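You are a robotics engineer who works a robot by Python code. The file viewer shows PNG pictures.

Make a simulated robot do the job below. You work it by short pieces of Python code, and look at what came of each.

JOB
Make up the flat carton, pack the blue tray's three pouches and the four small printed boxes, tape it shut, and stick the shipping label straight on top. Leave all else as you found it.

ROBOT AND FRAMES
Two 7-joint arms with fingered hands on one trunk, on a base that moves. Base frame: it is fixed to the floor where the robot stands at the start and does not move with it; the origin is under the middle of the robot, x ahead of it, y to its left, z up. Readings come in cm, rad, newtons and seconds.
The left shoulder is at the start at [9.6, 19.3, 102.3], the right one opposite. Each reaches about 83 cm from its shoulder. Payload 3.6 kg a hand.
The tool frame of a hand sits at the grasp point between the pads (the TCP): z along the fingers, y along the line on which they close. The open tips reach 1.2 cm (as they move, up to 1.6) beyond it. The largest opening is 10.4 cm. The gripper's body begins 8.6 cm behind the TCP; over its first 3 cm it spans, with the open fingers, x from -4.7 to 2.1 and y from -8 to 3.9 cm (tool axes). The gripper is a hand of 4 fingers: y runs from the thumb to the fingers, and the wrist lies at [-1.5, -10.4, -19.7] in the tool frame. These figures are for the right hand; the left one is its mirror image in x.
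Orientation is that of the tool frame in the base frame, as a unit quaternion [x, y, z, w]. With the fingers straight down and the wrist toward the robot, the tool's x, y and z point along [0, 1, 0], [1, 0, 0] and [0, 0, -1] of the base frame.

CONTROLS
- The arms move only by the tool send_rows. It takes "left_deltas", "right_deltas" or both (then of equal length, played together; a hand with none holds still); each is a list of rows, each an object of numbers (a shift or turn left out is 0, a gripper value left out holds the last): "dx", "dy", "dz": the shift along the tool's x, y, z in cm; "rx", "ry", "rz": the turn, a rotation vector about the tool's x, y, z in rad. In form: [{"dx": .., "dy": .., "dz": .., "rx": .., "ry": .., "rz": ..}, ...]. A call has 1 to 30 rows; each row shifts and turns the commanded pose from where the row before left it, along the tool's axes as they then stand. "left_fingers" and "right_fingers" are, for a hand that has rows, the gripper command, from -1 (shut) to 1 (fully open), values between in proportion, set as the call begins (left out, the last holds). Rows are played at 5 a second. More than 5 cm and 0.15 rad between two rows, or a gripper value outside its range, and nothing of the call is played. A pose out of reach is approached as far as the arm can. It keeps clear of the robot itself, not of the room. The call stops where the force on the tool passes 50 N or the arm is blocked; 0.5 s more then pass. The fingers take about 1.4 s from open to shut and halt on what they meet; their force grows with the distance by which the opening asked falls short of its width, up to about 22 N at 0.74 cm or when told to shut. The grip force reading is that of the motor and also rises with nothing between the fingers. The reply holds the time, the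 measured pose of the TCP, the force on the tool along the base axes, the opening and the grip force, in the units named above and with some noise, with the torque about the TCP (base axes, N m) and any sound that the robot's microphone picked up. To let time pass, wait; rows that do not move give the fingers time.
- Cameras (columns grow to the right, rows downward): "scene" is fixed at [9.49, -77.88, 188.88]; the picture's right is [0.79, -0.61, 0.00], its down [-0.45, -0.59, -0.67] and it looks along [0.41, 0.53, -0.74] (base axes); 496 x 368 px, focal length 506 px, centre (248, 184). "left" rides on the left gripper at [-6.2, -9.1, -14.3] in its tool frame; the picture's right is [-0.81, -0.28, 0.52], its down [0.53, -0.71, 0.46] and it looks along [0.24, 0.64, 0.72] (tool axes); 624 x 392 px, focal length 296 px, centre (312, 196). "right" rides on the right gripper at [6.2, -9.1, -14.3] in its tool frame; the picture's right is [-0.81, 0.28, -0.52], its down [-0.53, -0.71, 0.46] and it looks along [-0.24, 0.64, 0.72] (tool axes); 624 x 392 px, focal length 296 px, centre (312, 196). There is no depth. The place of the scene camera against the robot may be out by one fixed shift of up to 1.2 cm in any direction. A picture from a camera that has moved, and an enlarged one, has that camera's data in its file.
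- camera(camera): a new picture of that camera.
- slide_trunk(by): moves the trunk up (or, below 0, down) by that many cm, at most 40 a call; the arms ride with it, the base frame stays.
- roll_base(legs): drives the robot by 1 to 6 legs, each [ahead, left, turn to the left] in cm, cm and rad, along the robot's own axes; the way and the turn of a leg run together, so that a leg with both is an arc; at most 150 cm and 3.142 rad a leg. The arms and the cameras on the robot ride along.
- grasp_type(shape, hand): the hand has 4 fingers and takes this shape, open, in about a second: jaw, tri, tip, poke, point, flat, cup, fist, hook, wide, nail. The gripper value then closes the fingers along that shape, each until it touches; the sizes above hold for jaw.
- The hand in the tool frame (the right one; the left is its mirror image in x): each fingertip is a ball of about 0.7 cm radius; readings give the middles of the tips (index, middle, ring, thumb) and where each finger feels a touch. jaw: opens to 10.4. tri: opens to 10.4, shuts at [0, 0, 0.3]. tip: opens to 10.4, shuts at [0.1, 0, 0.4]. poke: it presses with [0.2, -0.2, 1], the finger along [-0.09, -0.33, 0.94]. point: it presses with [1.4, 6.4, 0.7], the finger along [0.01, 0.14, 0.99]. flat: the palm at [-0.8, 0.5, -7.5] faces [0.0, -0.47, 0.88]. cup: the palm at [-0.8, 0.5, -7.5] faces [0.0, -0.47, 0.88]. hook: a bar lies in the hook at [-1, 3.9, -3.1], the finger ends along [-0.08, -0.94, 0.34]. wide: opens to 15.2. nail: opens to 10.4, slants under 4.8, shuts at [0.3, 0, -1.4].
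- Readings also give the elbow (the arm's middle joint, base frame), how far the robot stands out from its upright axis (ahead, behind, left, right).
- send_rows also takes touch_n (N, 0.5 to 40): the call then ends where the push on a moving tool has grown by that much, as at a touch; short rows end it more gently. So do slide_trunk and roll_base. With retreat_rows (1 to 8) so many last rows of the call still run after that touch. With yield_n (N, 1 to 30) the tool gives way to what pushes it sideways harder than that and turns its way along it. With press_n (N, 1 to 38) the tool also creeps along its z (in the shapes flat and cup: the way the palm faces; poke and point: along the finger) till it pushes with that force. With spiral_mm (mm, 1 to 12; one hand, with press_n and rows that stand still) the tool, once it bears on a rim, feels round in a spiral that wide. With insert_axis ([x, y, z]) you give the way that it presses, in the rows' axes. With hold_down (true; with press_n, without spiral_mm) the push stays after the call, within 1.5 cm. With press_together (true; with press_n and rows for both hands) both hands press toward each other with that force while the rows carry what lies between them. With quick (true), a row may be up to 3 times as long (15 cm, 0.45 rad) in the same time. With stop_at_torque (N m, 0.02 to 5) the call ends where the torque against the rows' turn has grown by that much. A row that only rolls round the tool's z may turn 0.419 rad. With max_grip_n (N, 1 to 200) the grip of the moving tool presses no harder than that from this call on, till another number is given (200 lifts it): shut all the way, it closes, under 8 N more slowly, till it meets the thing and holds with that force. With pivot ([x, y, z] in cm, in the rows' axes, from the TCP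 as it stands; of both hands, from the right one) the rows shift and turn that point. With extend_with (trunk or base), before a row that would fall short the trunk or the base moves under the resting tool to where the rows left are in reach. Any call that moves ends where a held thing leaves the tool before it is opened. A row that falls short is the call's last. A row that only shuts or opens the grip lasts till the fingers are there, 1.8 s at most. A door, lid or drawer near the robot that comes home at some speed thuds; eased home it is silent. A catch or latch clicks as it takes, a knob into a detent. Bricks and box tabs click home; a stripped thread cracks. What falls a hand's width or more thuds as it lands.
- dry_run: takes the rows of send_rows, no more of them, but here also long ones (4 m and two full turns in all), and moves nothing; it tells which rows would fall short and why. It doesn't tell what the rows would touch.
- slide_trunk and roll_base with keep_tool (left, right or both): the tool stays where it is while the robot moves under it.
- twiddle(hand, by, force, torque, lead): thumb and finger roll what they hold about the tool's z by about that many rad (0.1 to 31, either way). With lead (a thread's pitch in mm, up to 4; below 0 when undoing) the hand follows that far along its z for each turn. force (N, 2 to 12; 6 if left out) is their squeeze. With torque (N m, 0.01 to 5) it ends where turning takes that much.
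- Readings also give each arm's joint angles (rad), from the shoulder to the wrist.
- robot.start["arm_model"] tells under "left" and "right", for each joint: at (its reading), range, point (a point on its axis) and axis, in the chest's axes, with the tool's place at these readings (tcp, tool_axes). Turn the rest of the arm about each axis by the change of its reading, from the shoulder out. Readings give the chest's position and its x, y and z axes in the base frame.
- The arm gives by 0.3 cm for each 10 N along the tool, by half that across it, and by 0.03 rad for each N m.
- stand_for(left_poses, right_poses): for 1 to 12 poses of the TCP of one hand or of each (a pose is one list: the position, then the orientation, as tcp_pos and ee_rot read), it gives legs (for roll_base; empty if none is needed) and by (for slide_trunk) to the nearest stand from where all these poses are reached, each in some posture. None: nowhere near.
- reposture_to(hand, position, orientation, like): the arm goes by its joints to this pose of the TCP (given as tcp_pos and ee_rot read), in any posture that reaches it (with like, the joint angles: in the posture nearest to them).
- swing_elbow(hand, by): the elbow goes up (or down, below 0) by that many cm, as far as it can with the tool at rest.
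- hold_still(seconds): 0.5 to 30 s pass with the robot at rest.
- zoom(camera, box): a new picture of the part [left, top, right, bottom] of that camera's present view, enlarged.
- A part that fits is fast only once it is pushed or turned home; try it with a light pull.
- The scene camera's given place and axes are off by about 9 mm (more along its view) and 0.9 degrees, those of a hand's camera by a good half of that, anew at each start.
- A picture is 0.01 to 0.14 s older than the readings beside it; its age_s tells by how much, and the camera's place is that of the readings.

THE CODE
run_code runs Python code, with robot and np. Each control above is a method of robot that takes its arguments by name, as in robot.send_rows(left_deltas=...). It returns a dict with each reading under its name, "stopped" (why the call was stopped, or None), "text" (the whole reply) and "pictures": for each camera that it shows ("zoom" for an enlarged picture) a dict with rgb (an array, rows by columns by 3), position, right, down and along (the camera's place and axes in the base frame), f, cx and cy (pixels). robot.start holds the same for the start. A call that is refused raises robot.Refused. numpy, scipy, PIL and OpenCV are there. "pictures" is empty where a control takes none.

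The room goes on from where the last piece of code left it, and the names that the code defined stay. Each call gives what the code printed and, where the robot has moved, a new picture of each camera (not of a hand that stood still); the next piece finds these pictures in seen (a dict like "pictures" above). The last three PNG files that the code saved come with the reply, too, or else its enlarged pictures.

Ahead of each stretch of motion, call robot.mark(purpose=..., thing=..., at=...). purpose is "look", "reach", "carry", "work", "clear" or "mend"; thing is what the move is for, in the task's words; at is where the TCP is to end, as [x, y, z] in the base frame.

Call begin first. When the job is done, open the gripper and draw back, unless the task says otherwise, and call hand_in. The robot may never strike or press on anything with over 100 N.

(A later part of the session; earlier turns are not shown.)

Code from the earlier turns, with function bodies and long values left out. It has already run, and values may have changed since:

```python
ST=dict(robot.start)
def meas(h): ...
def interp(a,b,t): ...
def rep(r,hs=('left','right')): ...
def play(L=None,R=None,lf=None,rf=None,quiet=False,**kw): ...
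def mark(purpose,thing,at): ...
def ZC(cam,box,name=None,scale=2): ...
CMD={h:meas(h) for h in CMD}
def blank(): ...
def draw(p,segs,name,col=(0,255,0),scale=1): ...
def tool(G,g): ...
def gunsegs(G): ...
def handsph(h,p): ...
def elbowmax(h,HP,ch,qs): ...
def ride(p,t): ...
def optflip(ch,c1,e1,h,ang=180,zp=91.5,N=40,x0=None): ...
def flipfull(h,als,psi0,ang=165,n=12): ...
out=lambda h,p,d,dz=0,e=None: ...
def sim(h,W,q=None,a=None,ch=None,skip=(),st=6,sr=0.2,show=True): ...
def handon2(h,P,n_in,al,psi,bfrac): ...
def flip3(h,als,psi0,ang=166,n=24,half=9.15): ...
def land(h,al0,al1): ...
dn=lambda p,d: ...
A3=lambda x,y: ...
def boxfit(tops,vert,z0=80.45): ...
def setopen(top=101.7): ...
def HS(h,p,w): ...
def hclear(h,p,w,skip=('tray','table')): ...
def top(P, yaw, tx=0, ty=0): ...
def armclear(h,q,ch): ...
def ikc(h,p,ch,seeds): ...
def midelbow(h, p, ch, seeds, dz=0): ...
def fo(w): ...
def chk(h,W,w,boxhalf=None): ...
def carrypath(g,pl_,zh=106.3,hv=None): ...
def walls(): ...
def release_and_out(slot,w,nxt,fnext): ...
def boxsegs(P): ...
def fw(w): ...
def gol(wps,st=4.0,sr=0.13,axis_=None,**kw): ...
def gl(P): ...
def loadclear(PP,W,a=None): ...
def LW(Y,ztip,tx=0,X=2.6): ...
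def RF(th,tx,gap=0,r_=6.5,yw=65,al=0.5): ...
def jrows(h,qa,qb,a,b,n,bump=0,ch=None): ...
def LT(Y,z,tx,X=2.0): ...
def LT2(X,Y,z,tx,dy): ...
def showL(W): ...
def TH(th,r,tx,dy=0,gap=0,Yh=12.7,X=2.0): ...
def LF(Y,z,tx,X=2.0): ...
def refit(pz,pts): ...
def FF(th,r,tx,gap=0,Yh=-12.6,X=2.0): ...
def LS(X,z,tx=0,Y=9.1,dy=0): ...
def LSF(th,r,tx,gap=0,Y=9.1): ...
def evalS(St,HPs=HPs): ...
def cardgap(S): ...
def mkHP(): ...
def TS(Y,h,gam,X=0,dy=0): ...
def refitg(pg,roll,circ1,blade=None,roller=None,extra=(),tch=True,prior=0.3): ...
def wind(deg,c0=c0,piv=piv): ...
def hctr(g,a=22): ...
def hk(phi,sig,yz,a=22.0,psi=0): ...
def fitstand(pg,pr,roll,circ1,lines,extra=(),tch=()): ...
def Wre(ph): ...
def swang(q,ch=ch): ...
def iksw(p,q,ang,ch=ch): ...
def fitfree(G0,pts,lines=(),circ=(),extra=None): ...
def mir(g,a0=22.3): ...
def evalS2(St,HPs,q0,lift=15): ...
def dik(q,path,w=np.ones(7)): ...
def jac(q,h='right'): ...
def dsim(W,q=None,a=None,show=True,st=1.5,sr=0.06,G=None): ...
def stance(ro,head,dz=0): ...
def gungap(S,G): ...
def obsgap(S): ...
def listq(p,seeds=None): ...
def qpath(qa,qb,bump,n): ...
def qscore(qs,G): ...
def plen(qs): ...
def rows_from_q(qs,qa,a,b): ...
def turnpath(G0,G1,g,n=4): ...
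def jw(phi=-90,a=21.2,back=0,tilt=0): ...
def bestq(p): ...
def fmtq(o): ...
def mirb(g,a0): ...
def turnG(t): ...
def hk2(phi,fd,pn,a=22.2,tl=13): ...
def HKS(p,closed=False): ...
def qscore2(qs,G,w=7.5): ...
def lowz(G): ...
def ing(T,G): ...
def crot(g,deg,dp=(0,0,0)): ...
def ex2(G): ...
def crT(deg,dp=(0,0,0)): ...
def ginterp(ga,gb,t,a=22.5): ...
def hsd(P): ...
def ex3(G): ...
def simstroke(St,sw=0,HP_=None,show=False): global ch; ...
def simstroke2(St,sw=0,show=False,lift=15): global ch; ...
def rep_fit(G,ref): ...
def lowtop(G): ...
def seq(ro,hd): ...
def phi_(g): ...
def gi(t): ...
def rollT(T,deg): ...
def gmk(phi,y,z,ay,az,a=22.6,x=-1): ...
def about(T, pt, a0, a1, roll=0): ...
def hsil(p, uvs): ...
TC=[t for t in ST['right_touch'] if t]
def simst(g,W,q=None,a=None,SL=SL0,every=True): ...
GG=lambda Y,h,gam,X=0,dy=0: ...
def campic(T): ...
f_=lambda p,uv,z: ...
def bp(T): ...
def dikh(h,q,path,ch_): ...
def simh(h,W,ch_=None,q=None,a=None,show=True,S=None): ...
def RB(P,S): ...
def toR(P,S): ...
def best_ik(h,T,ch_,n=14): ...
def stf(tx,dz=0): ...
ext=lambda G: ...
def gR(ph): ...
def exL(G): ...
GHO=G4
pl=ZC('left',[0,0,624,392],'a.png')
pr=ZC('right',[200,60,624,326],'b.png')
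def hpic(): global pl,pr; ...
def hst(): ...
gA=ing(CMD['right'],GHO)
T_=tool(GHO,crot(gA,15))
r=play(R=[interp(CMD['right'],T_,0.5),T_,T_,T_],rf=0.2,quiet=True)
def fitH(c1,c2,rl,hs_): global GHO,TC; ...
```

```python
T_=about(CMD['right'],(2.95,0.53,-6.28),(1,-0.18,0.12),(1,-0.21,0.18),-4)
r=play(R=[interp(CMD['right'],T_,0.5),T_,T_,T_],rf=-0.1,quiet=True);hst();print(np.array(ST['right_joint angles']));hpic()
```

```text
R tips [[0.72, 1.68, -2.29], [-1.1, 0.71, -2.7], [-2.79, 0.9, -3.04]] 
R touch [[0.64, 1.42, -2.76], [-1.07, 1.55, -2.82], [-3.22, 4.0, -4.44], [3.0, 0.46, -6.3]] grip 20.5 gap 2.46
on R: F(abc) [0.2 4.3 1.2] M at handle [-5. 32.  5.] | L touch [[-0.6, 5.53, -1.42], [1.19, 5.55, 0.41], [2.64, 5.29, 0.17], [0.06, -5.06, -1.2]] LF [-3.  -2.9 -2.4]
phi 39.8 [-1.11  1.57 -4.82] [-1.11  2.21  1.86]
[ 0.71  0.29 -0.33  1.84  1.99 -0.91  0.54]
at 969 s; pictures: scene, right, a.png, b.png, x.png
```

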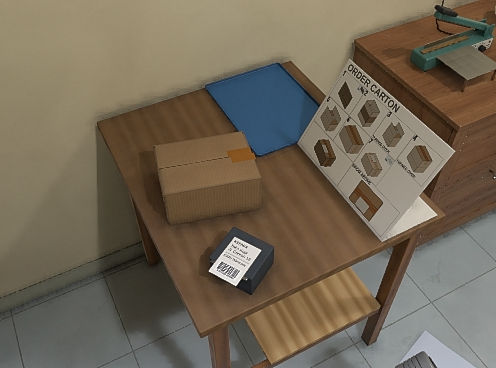

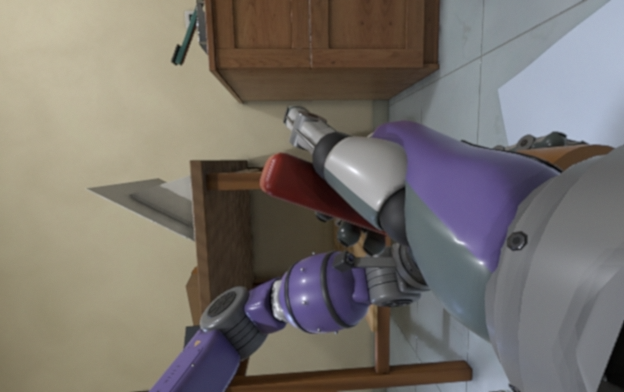

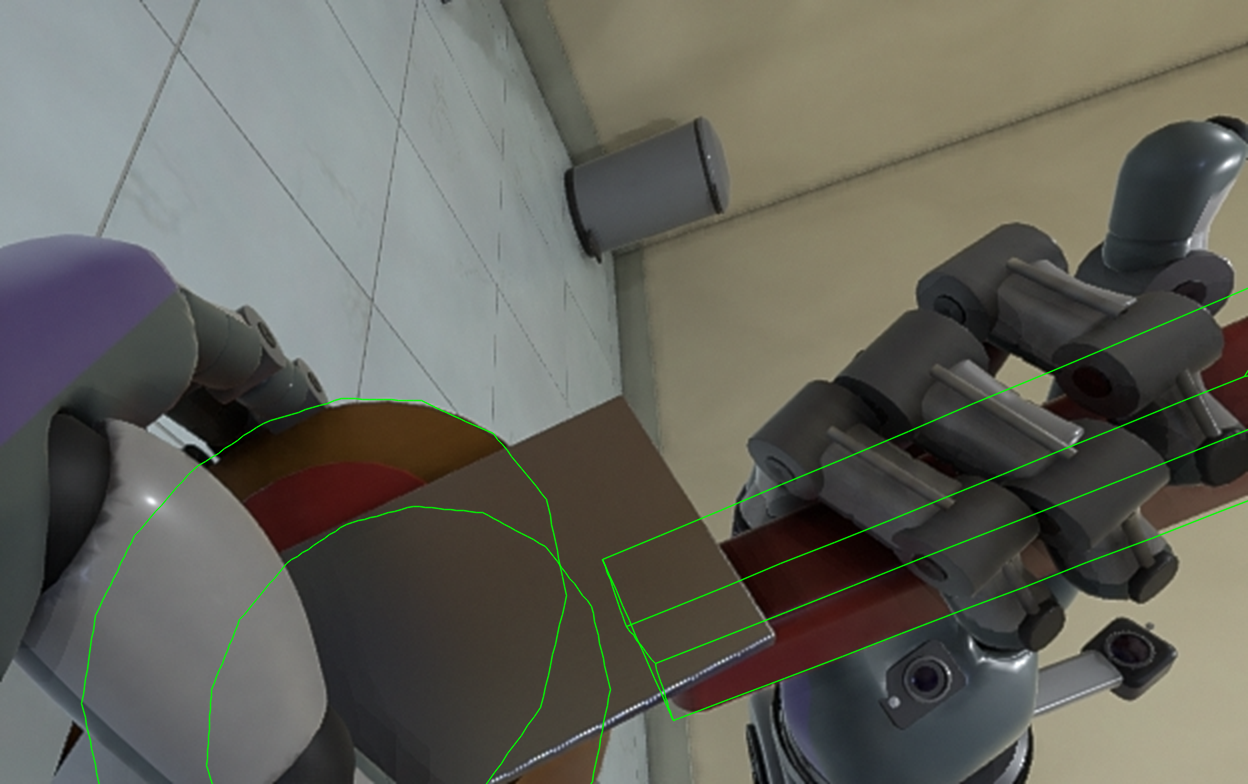

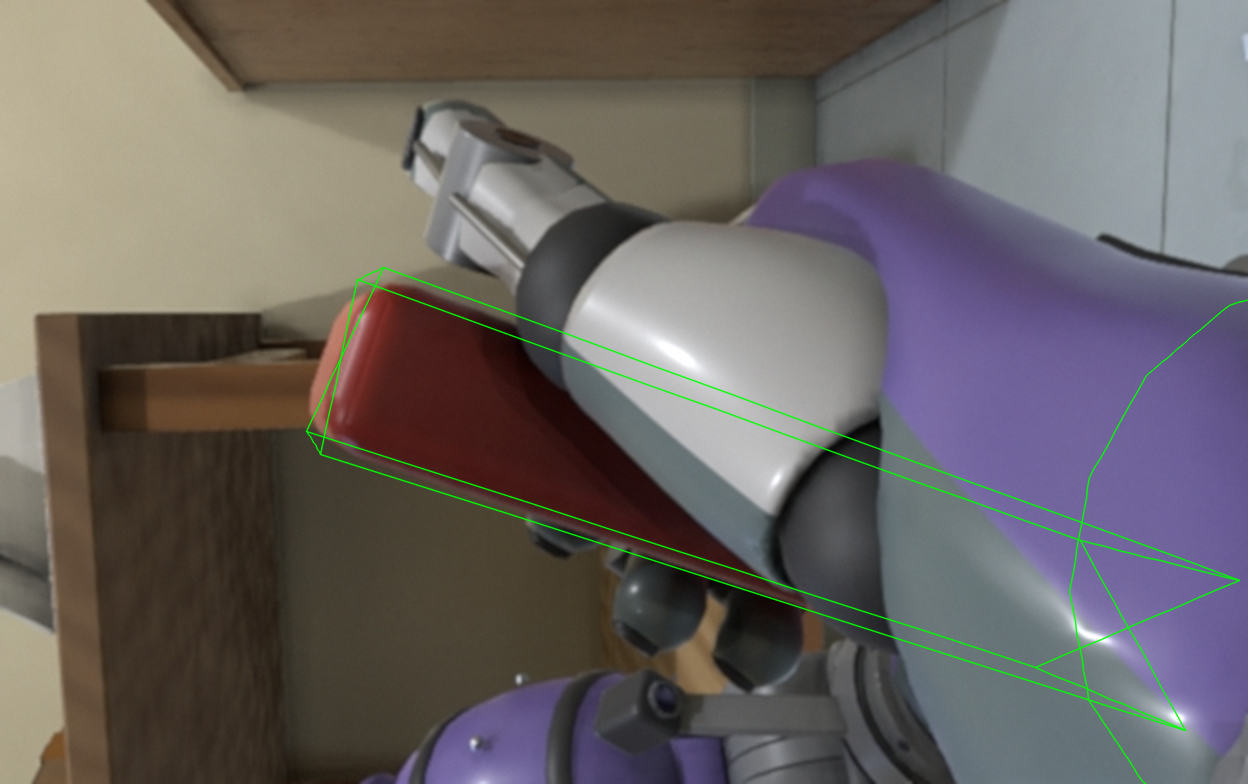

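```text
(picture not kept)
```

```python
T_=about(CMD['right'],(3.0,0.46,-6.3),(1,-0.21,0.18),(1,-0.19,0.225),-5)
T_=(T_[0]+0.15*GHO[1][:,1],T_[1])
r=play(R=[interp(CMD['right'],T_,0.5),T_,T_,T_],rf=-0.4,quiet=True);hst();print(np.array(ST['right_joint angles']));hpic()
```

```text
R tips [[0.71, 1.34, -2.33], [-0.98, -0.08, -3.39], [-2.74, 0.46, -3.49]] 
R touch [[0.72, 1.21, -2.82], [-0.91, 1.07, -3.03], [-2.68, 1.37, -3.33], [2.94, 0.46, -6.28]] grip 22.3 gap 2.05
on R: F(abc) [-0.4  3.3  0.6] M at handle [ 1. 25. 16.] | L touch [[-0.46, 5.55, -1.39], [1.2, 5.63, 0.43], [2.56, 5.25, 0.29], [-0.11, -5.02, -1.06]] LF [-3.5 -1.4 -1.7]
phi 35.9 [-1.32  1.28 -4.99] [-1.32  1.87  1.85]
[ 0.67  0.25 -0.33  1.87  1.98 -0.83  0.52]
at 971 s; pictures: scene, right, a.png, b.png, x.png
```

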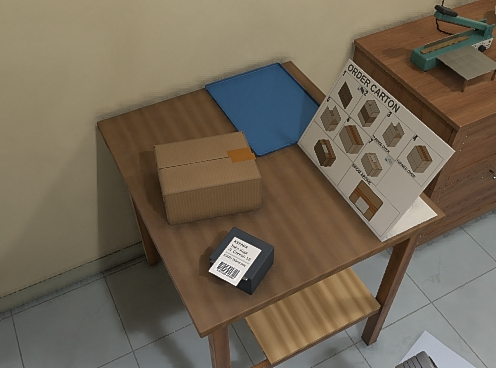

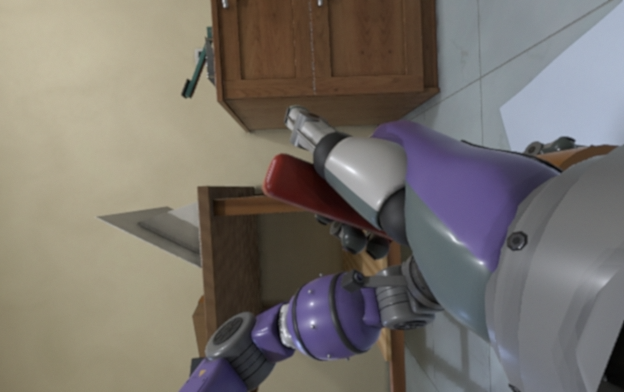

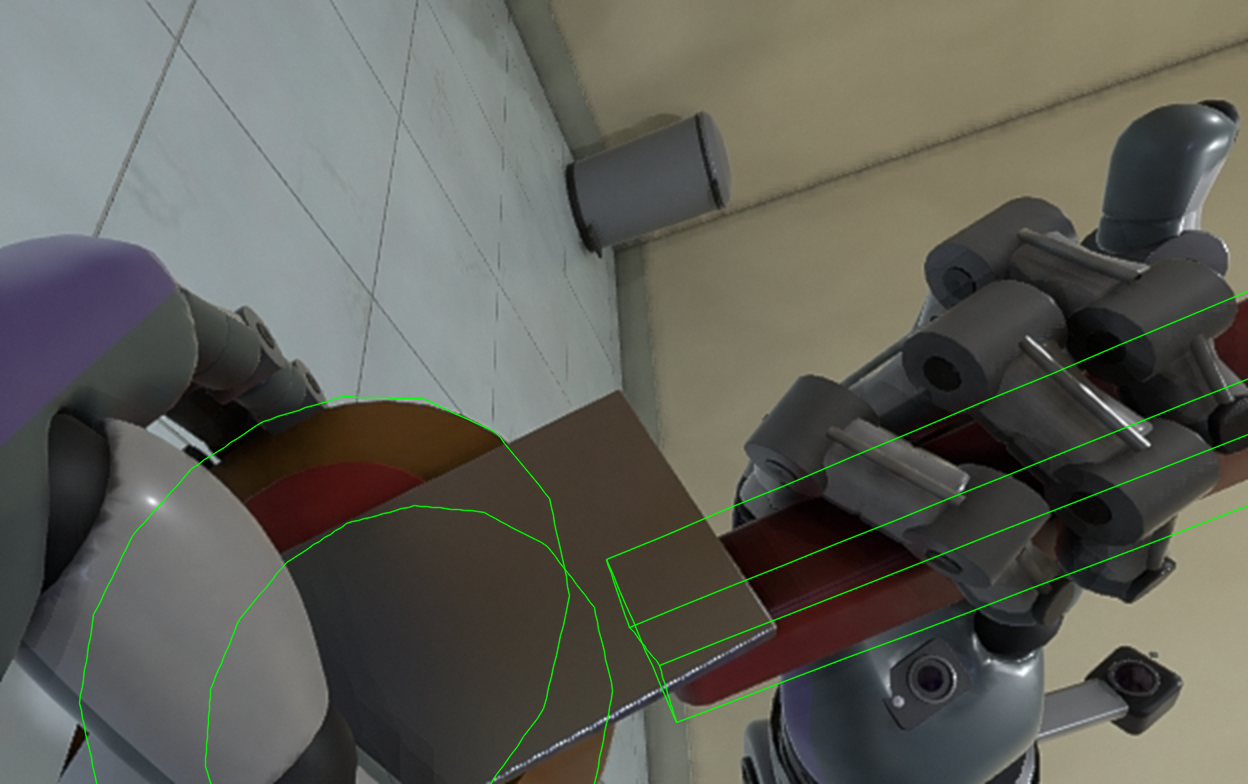

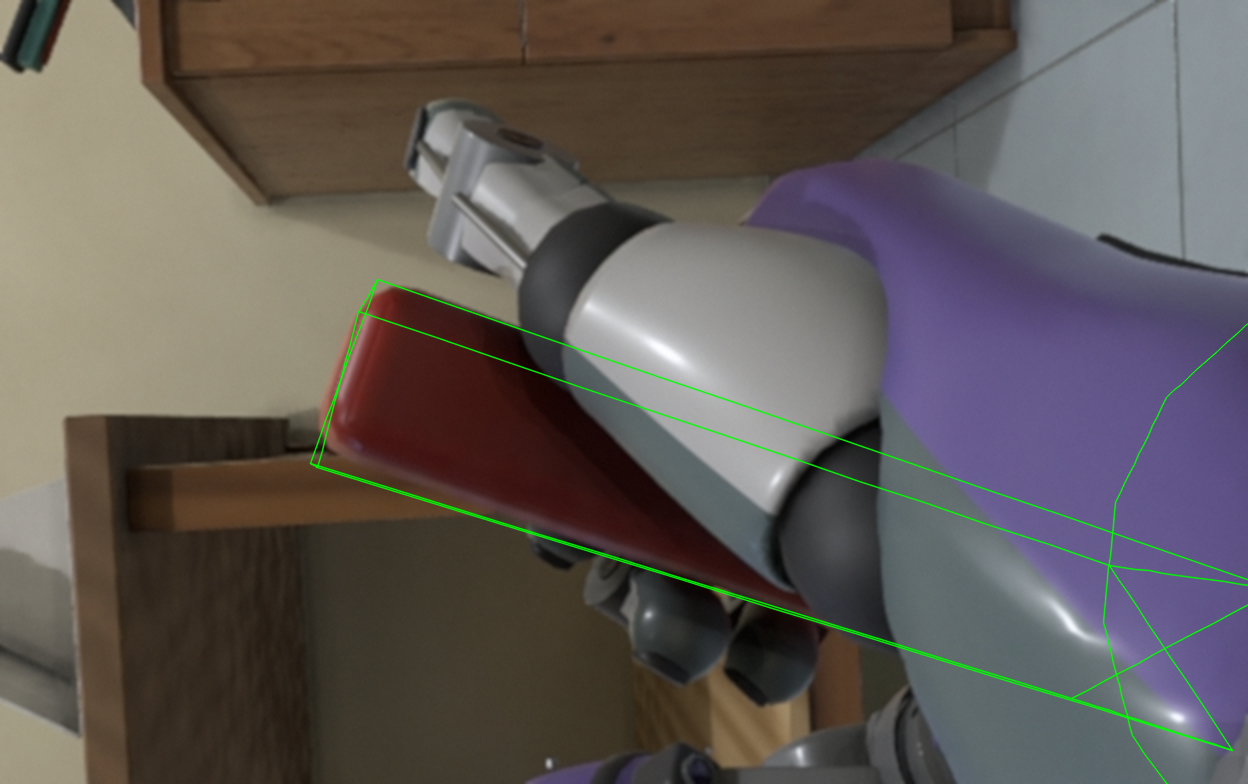

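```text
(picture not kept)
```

```python
T_=about(CMD['right'],(2.94,0.46,-6.28),(1,-0.19,0.225),(1,-0.18,0.25),-7)
T_=(T_[0]+0.25*GHO[1][:,1],T_[1])
r=play(R=[interp(CMD['right'],T_,0.5),T_,T_,T_],rf=-0.7,quiet=True);hst();print(np.array(ST['right_joint angles']));hpic()
```

```text
R tips [[0.74, 1.03, -2.49], [-0.96, -0.6, -3.78], [-2.64, -0.03, -3.61]] 
R touch [[0.73, 0.86, -2.9], [-0.87, 0.57, -3.05], [-2.57, 0.92, -3.4], [3.02, 0.51, -6.26]] grip 22.0 gap 1.71
on R: F(abc) [-1.   1.9 -0.3] M at handle [12. 15. 12.] | L touch [[-0.58, 5.53, -1.25], [1.17, 5.72, 0.39], [2.56, 5.25, 0.17], [-0.05, -5.03, -1.09]] LF [-1.2 -0.6  0.8]
phi 29.1 [-1.38  0.82 -5.04] [-1.38  1.44  2.02]
[ 0.62  0.24 -0.34  1.93  1.9  -0.68  0.57]
at 972 s; pictures: scene, right, a.png, b.png, x.png
```

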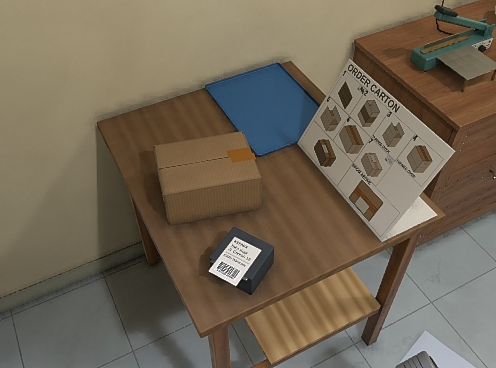

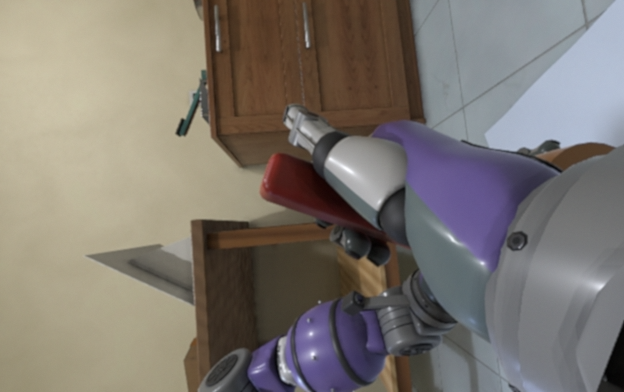

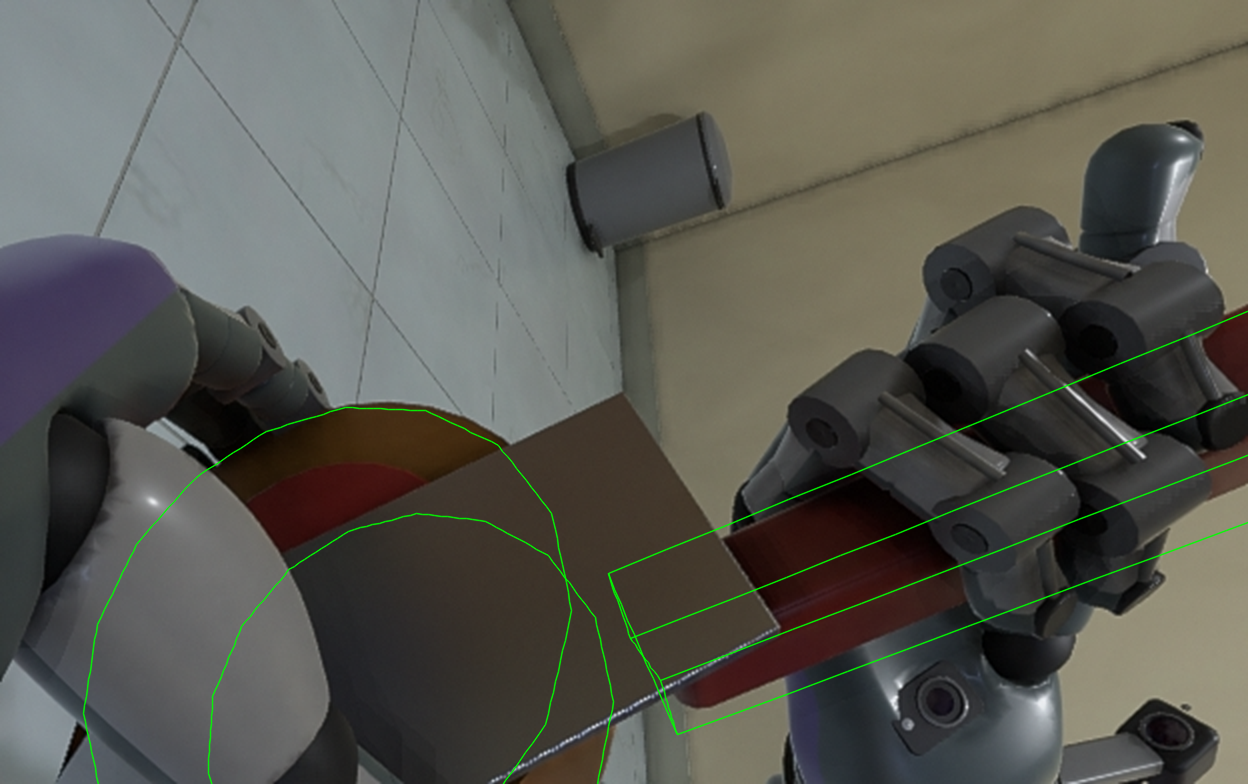

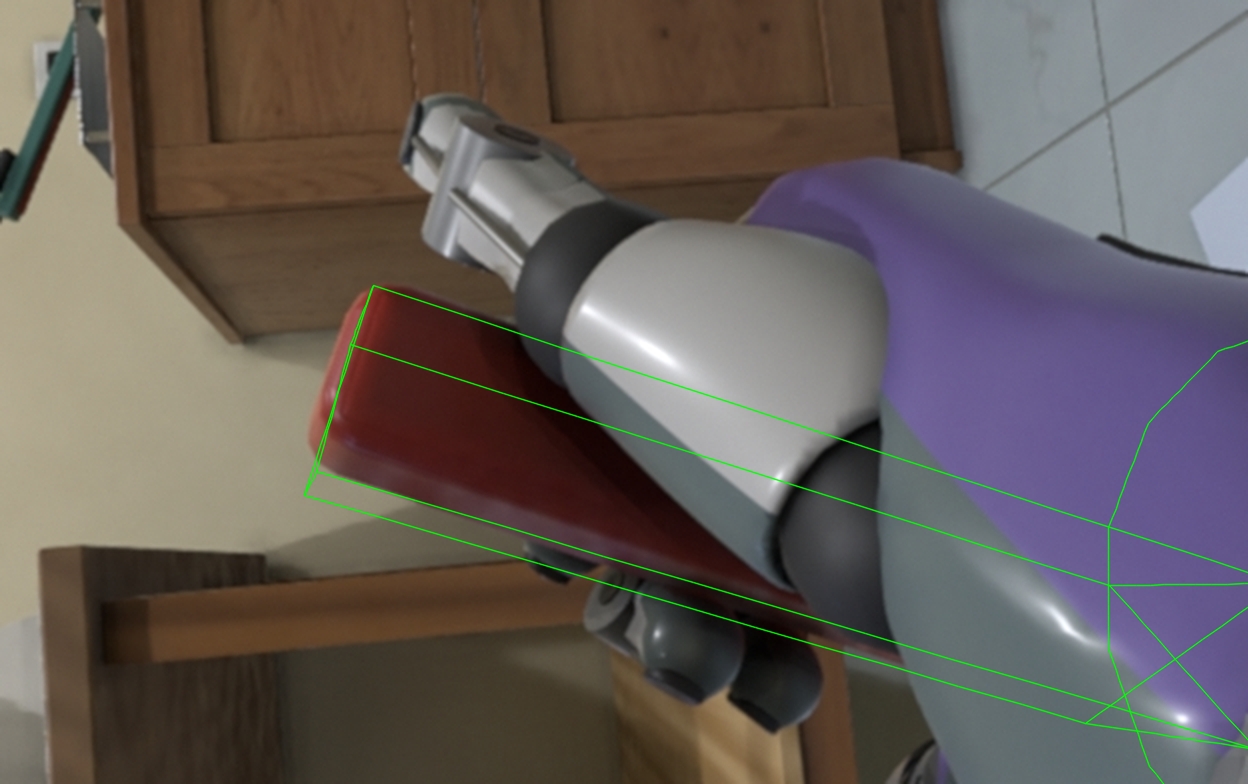

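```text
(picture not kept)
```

```python
T_=about(CMD['right'],(3.0,0.5,-6.26),(1,-0.18,0.25),(1,-0.18,0.265),-4)
T_=(T_[0]+0.15*GHO[1][:,1],T_[1])
r=play(R=[interp(CMD['right'],T_,0.5),T_,T_,T_,T_],rf=-1,quiet=True);hst();print(np.array(ST['right_joint angles']));hpic()
```

```text
R tips [[0.59, 0.88, -2.63], [-1.0, -0.82, -4.04], [-2.58, -0.31, -3.91]] 
R touch [[0.71, 0.71, -3.0], [-0.94, 0.38, -3.13], [-2.53, 0.54, -3.46], [2.96, 0.61, -6.38]] grip 21.7 gap 1.6
on R: F(abc) [-3.3  0.7 -1.2] M at handle [20. -4. 11.] | L touch [[-0.62, 5.55, -0.59], [1.18, 5.68, 0.41], [2.59, 5.29, 0.17], [-0.05, -4.87, -1.03]] LF [-0.1 -0.1  0.6]
phi 25.8 [-1.68  0.53 -4.89] [-1.68  1.26  2.29]
[ 0.6   0.23 -0.34  1.95  1.85 -0.61  0.6 ]
at 973 s; pictures: scene, right, a.png, b.png, x.png
```

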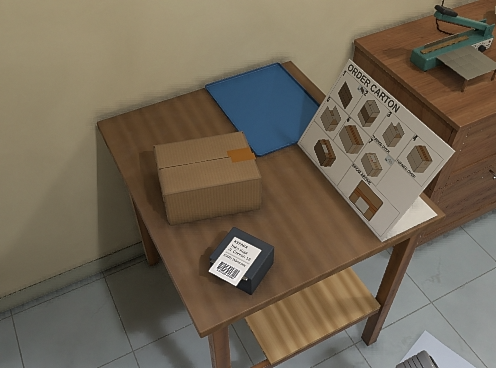

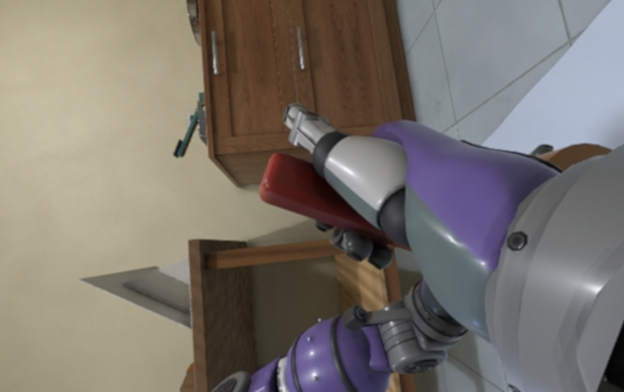

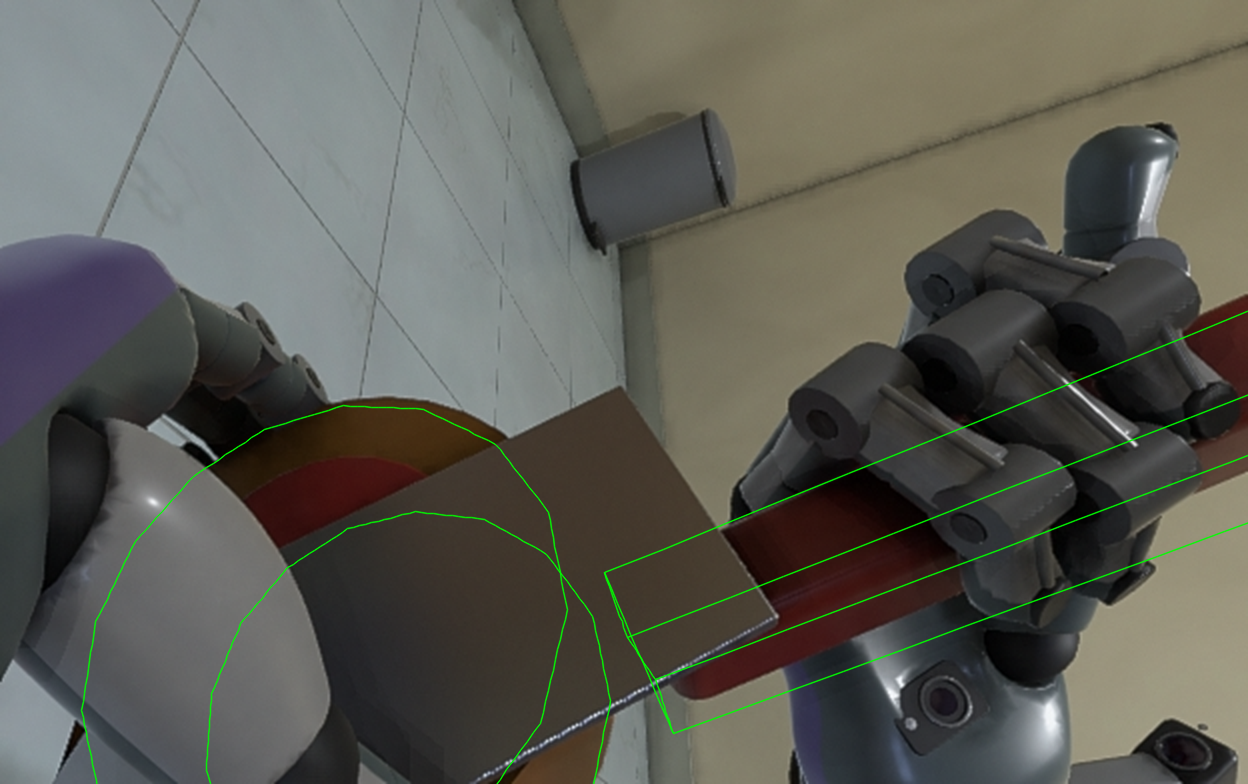

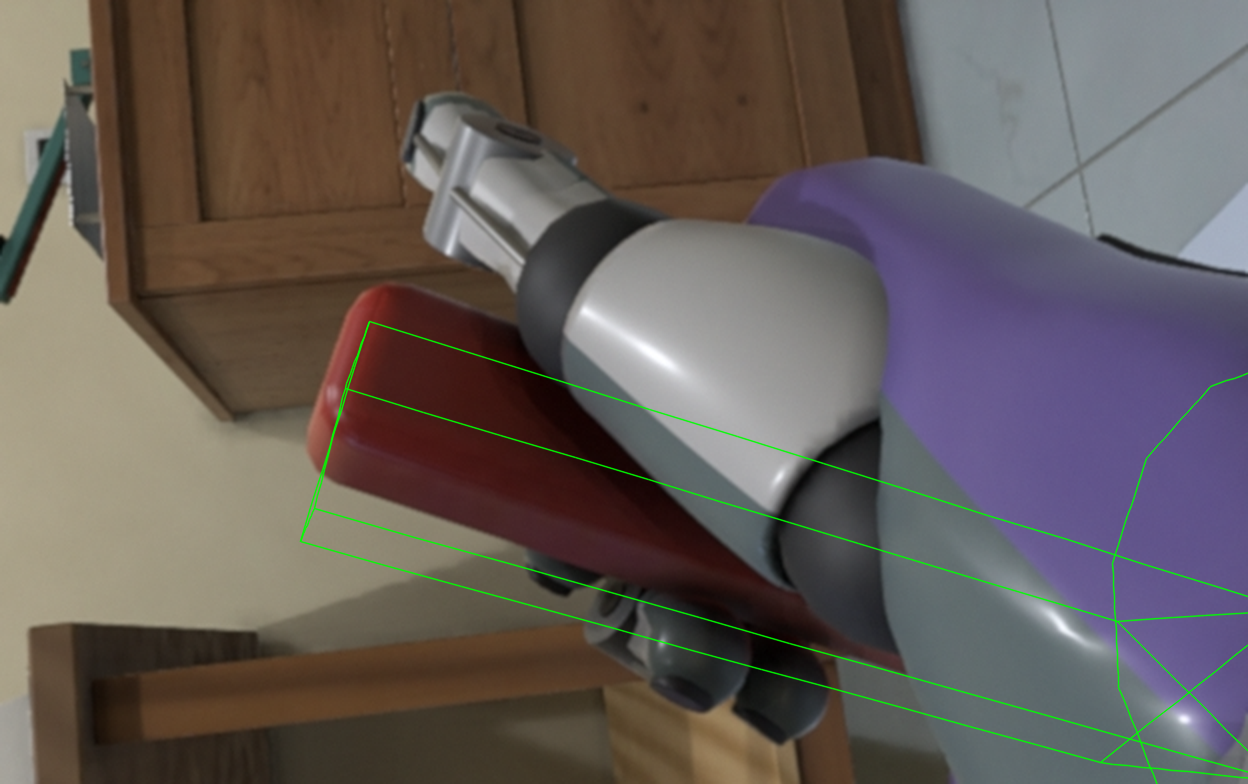

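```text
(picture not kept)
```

```python
mark('mend','leave the tape gun to the right hand',CMD['left'][0])
r=play(L=[CMD['left']],lf=1,quiet=True);r=play(L=[CMD['left']]*2,lf=1,quiet=True);hst();rep(r)
pl=ZC('left',[0,0,624,392],'a.png');pr=ZC('right',[230,80,450,280],'b.png');pr2=ZC('right',[420,60,624,260],'c.png')
```

```text
R tips [[0.6, 0.78, -2.61], [-1.0, -0.82, -4.04], [-2.6, -0.32, -3.79]] 
R touch [[0.63, 0.67, -3.01], [-0.85, 0.46, -3.06], [-2.59, 0.61, -3.57], [3.01, 0.61, -6.43]] grip 21.7 gap 1.59
on R: F(abc) [-3.6  1.7 -0.5] M at handle [ -2. -10.  -3.] | L touch None LF [-0.2  0.4  0.1]
phi 25.4 [-1.66  0.52 -4.87] [-1.66  1.26  2.31]
t 975.7 stopped: None
  left p [105.06 -81.86  38.05] err [-0.17  0.47  0.31] 0.7deg F [ 0.28  0.15 -0.3 ] M [-0.    0.01  0.  ] gap 15.15 grip 0.0 
      q [ 1.88  0.84 -2.2   1.62  0.9   0.66  1.94] elbow [ 82.32 -51.43  64.85]
  right p [106.26 -81.59  53.27] err [ 0.09 -0.11 -0.11] 0.1deg F [-0.38  0.44 -4.2 ] M [ 0.03 -0.01  0.03] gap 1.59 grip 21.7 
      q [ 0.59  0.22 -0.34  1.95  1.85 -0.61  0.59] elbow [  80.72 -121.2    47.3 ]
  > left_mean force: [-0.21, 0.35, -0.12]
  > right_mean force: [0.35, 0.05, -4.01]
  > right_touch: [[0.63, 0.67, -3.01], [-0.85, 0.46, -3.06], [-2.59, 0.61, -3.57], [3.01, 0.61, -6.43]]
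  > left joints allow a turn about the tool's z of: [1.571, -0.698]
  > stops so far: 1
at 976 s; pictures: scene, left, a.png, b.png, c.png
```

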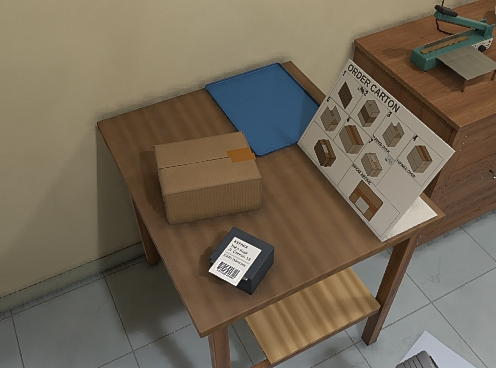

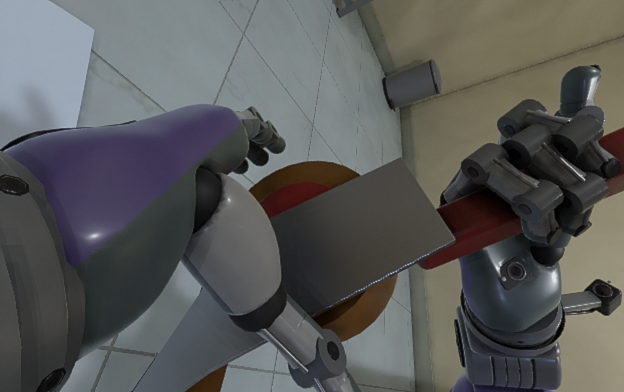

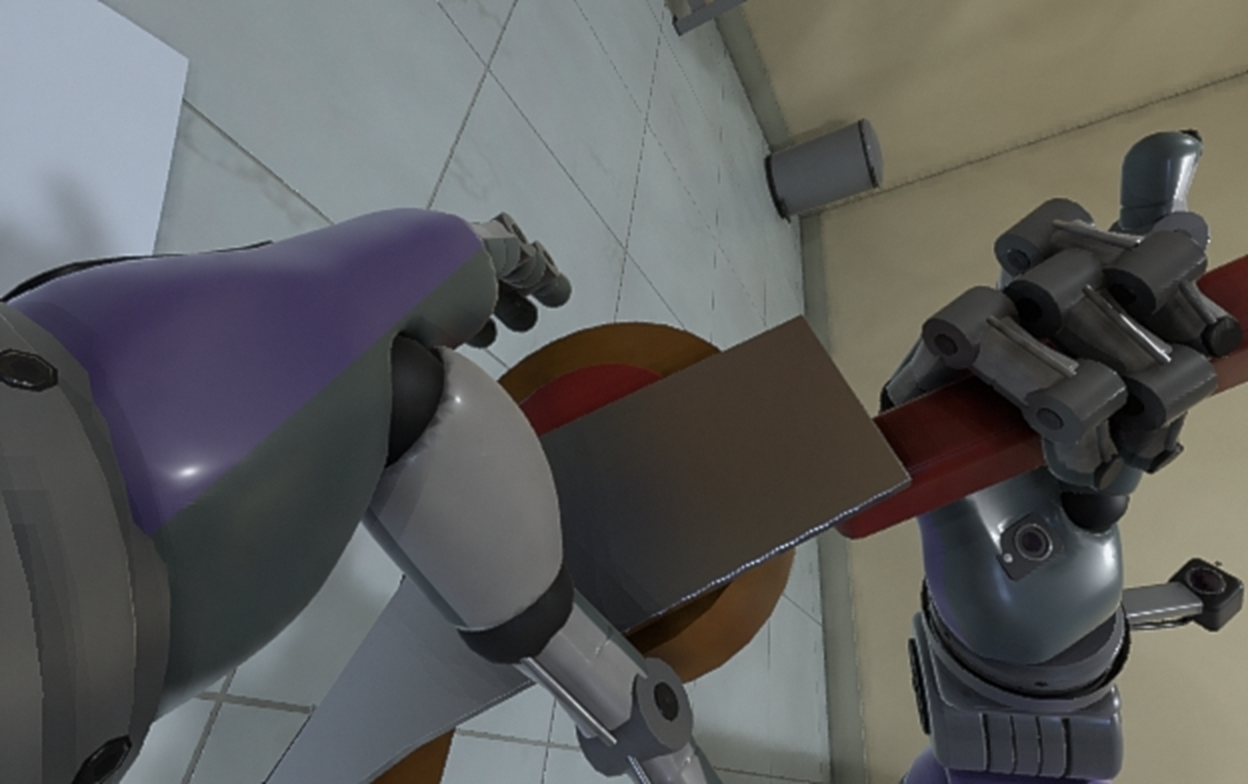

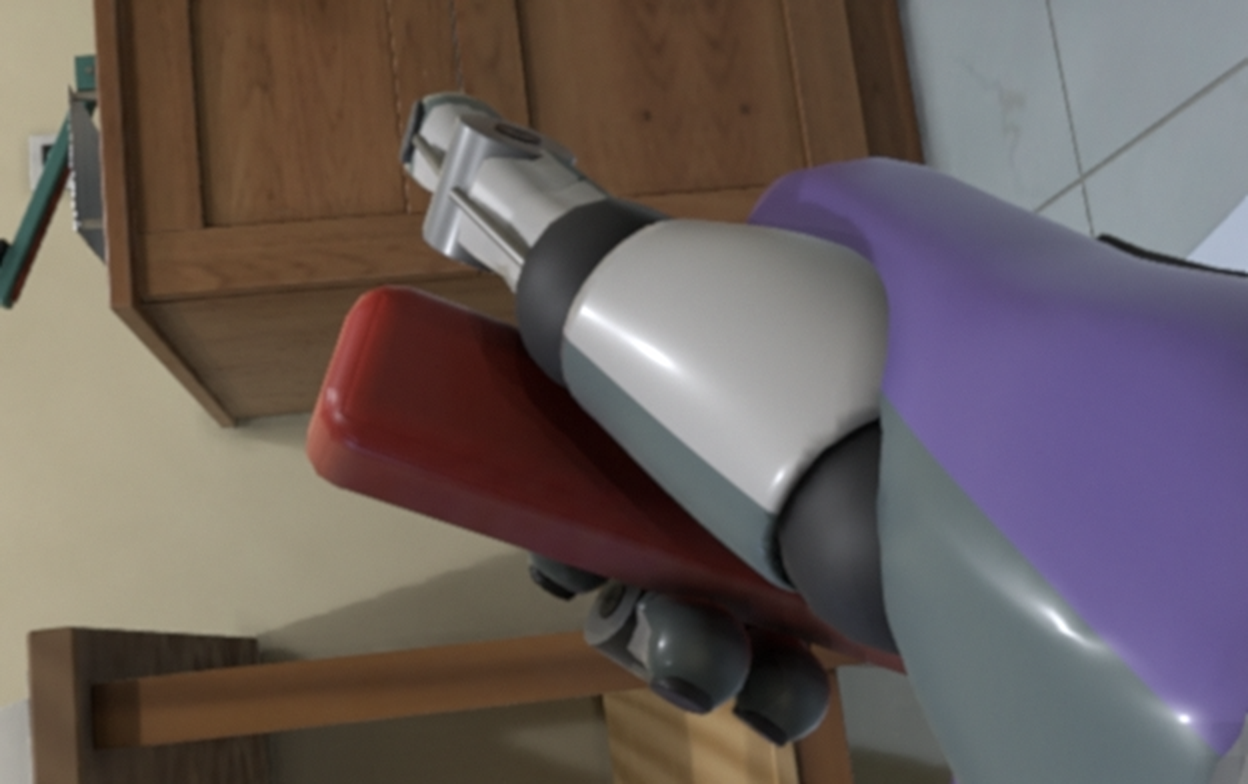

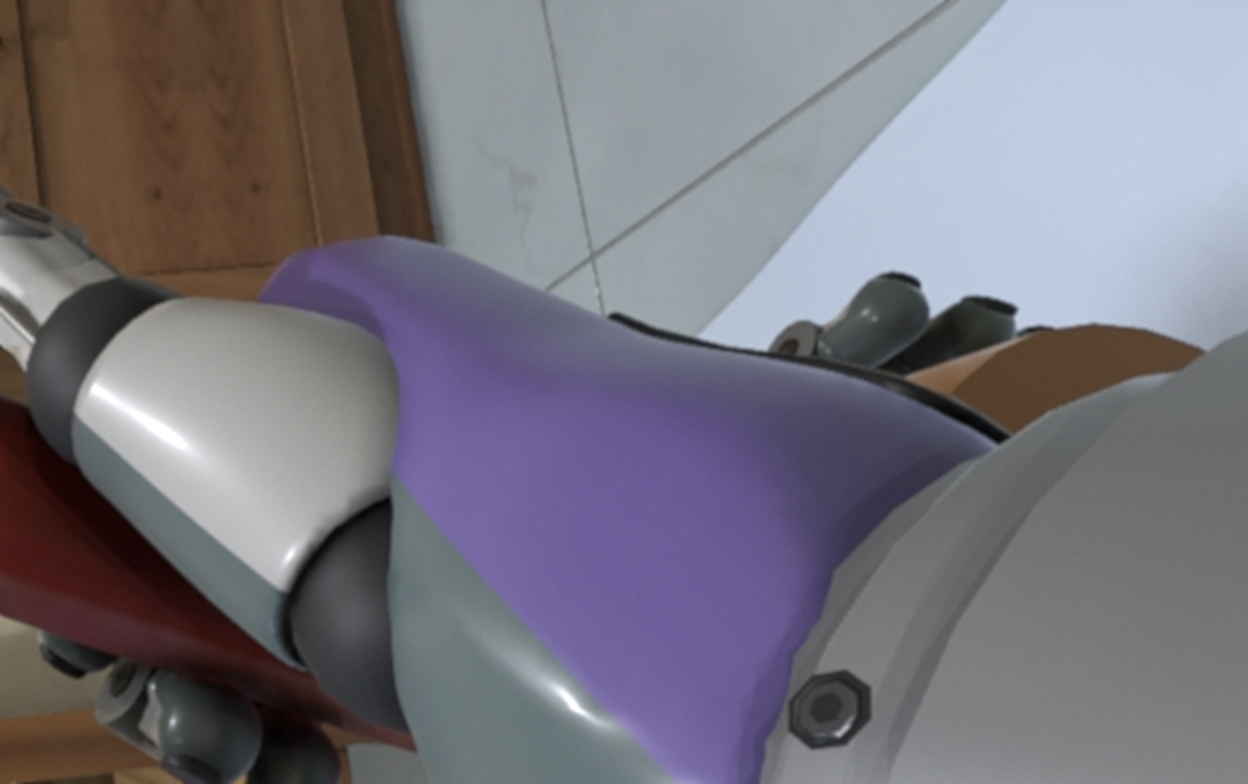

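```python
TC=[t for t in r['right_touch'] if t]
s2=hsil(pr,[(360,495),(520,543),(880,665),(430,295),(510,327),(326,370)]);s1=hsil(pl,[(880,414),(960,380),(1240,260),(880,528),(1030,467),(1240,390)])
GHO=fitfree(GHO,[(pl,(803,315),(18.1,7.35,2.85)),(pl,(910,480),(18.15,1.82,2.85))],[(pl,[(545,435),(700,361)],((8,7.45,2.85),(18,7.35,2.85)))],[(pl,[(505,368),(560,335),(625,322),(680,329),(716,347)],(10.5,5.95,2.45,5.4)),(pl,[(794,555),(778,612),(735,660),(695,680)],(10.5,5.95,-2.45,5.4)),(pr2,[(990,356),(1040,334),(1100,325),(1160,334),(1200,351)],(10.5,5.95,-2.45,5.4))],lambda G:s1(G)+s2(G)+[0.5*x for x in ex3(G)])
g12=ing(meas('right'),GHO);g_act=g12
print(phi_(g12),hctr(g12,23),g12[1][0].round(2),g12[0])
draw(pl,gunsegs(GHO),'a.png');draw(pr,gunsegs(GHO),'b.png');blank()
```

```text
res [ 0.15  0.07  0.14  0.05 -0.04  0.12  0.07  0.04  0.05  0.04  0.04  0.04  0.13  0.07  0.07  0.09  0.05  0.04  0.03  0.02 -0.11 -0.1  -0.03  0.11  0.05  0.16 -0.05 -0.08  0.03  0.09  0.04  0.16  0.08
  0.2   0.17  0.18]
24.787281333592734 [-0.95  0.85 -5.24] [ 0.96 -0.15  0.22] [25.2   1.07  4.23]
at 976 s; pictures: a.png, b.png, x.png
```

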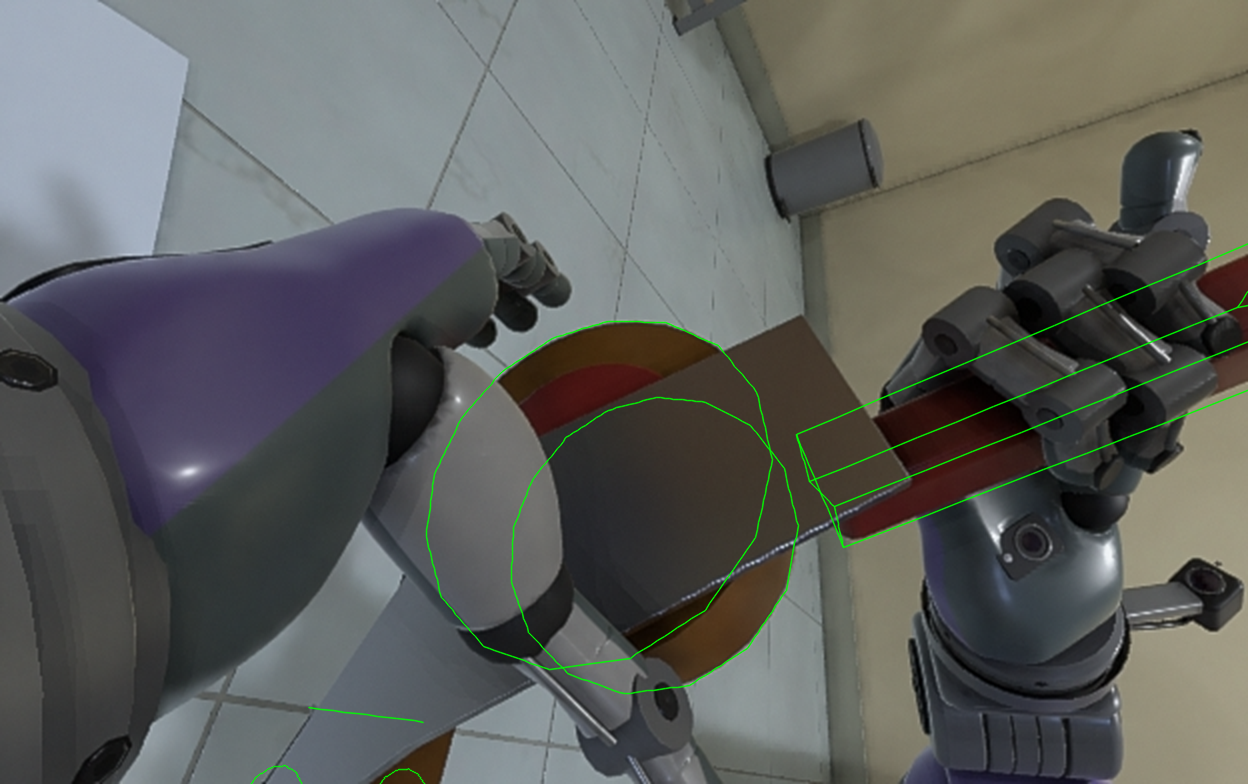

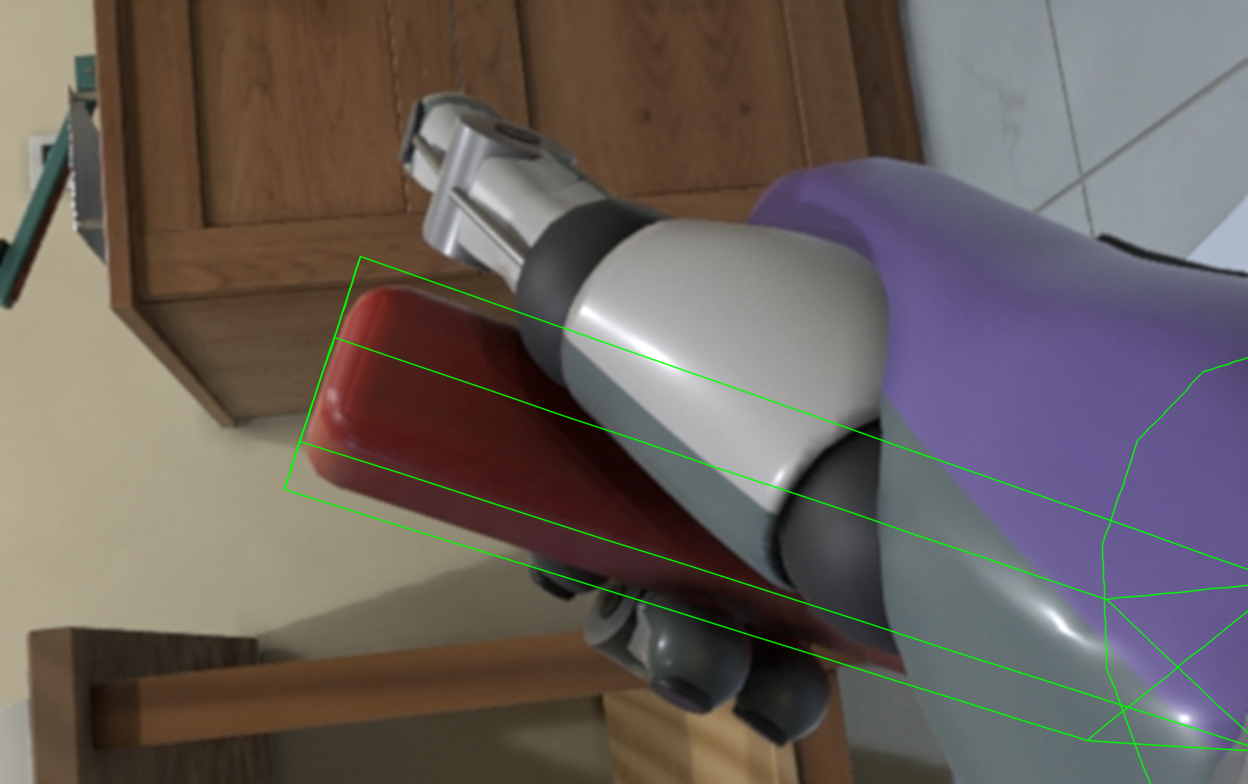

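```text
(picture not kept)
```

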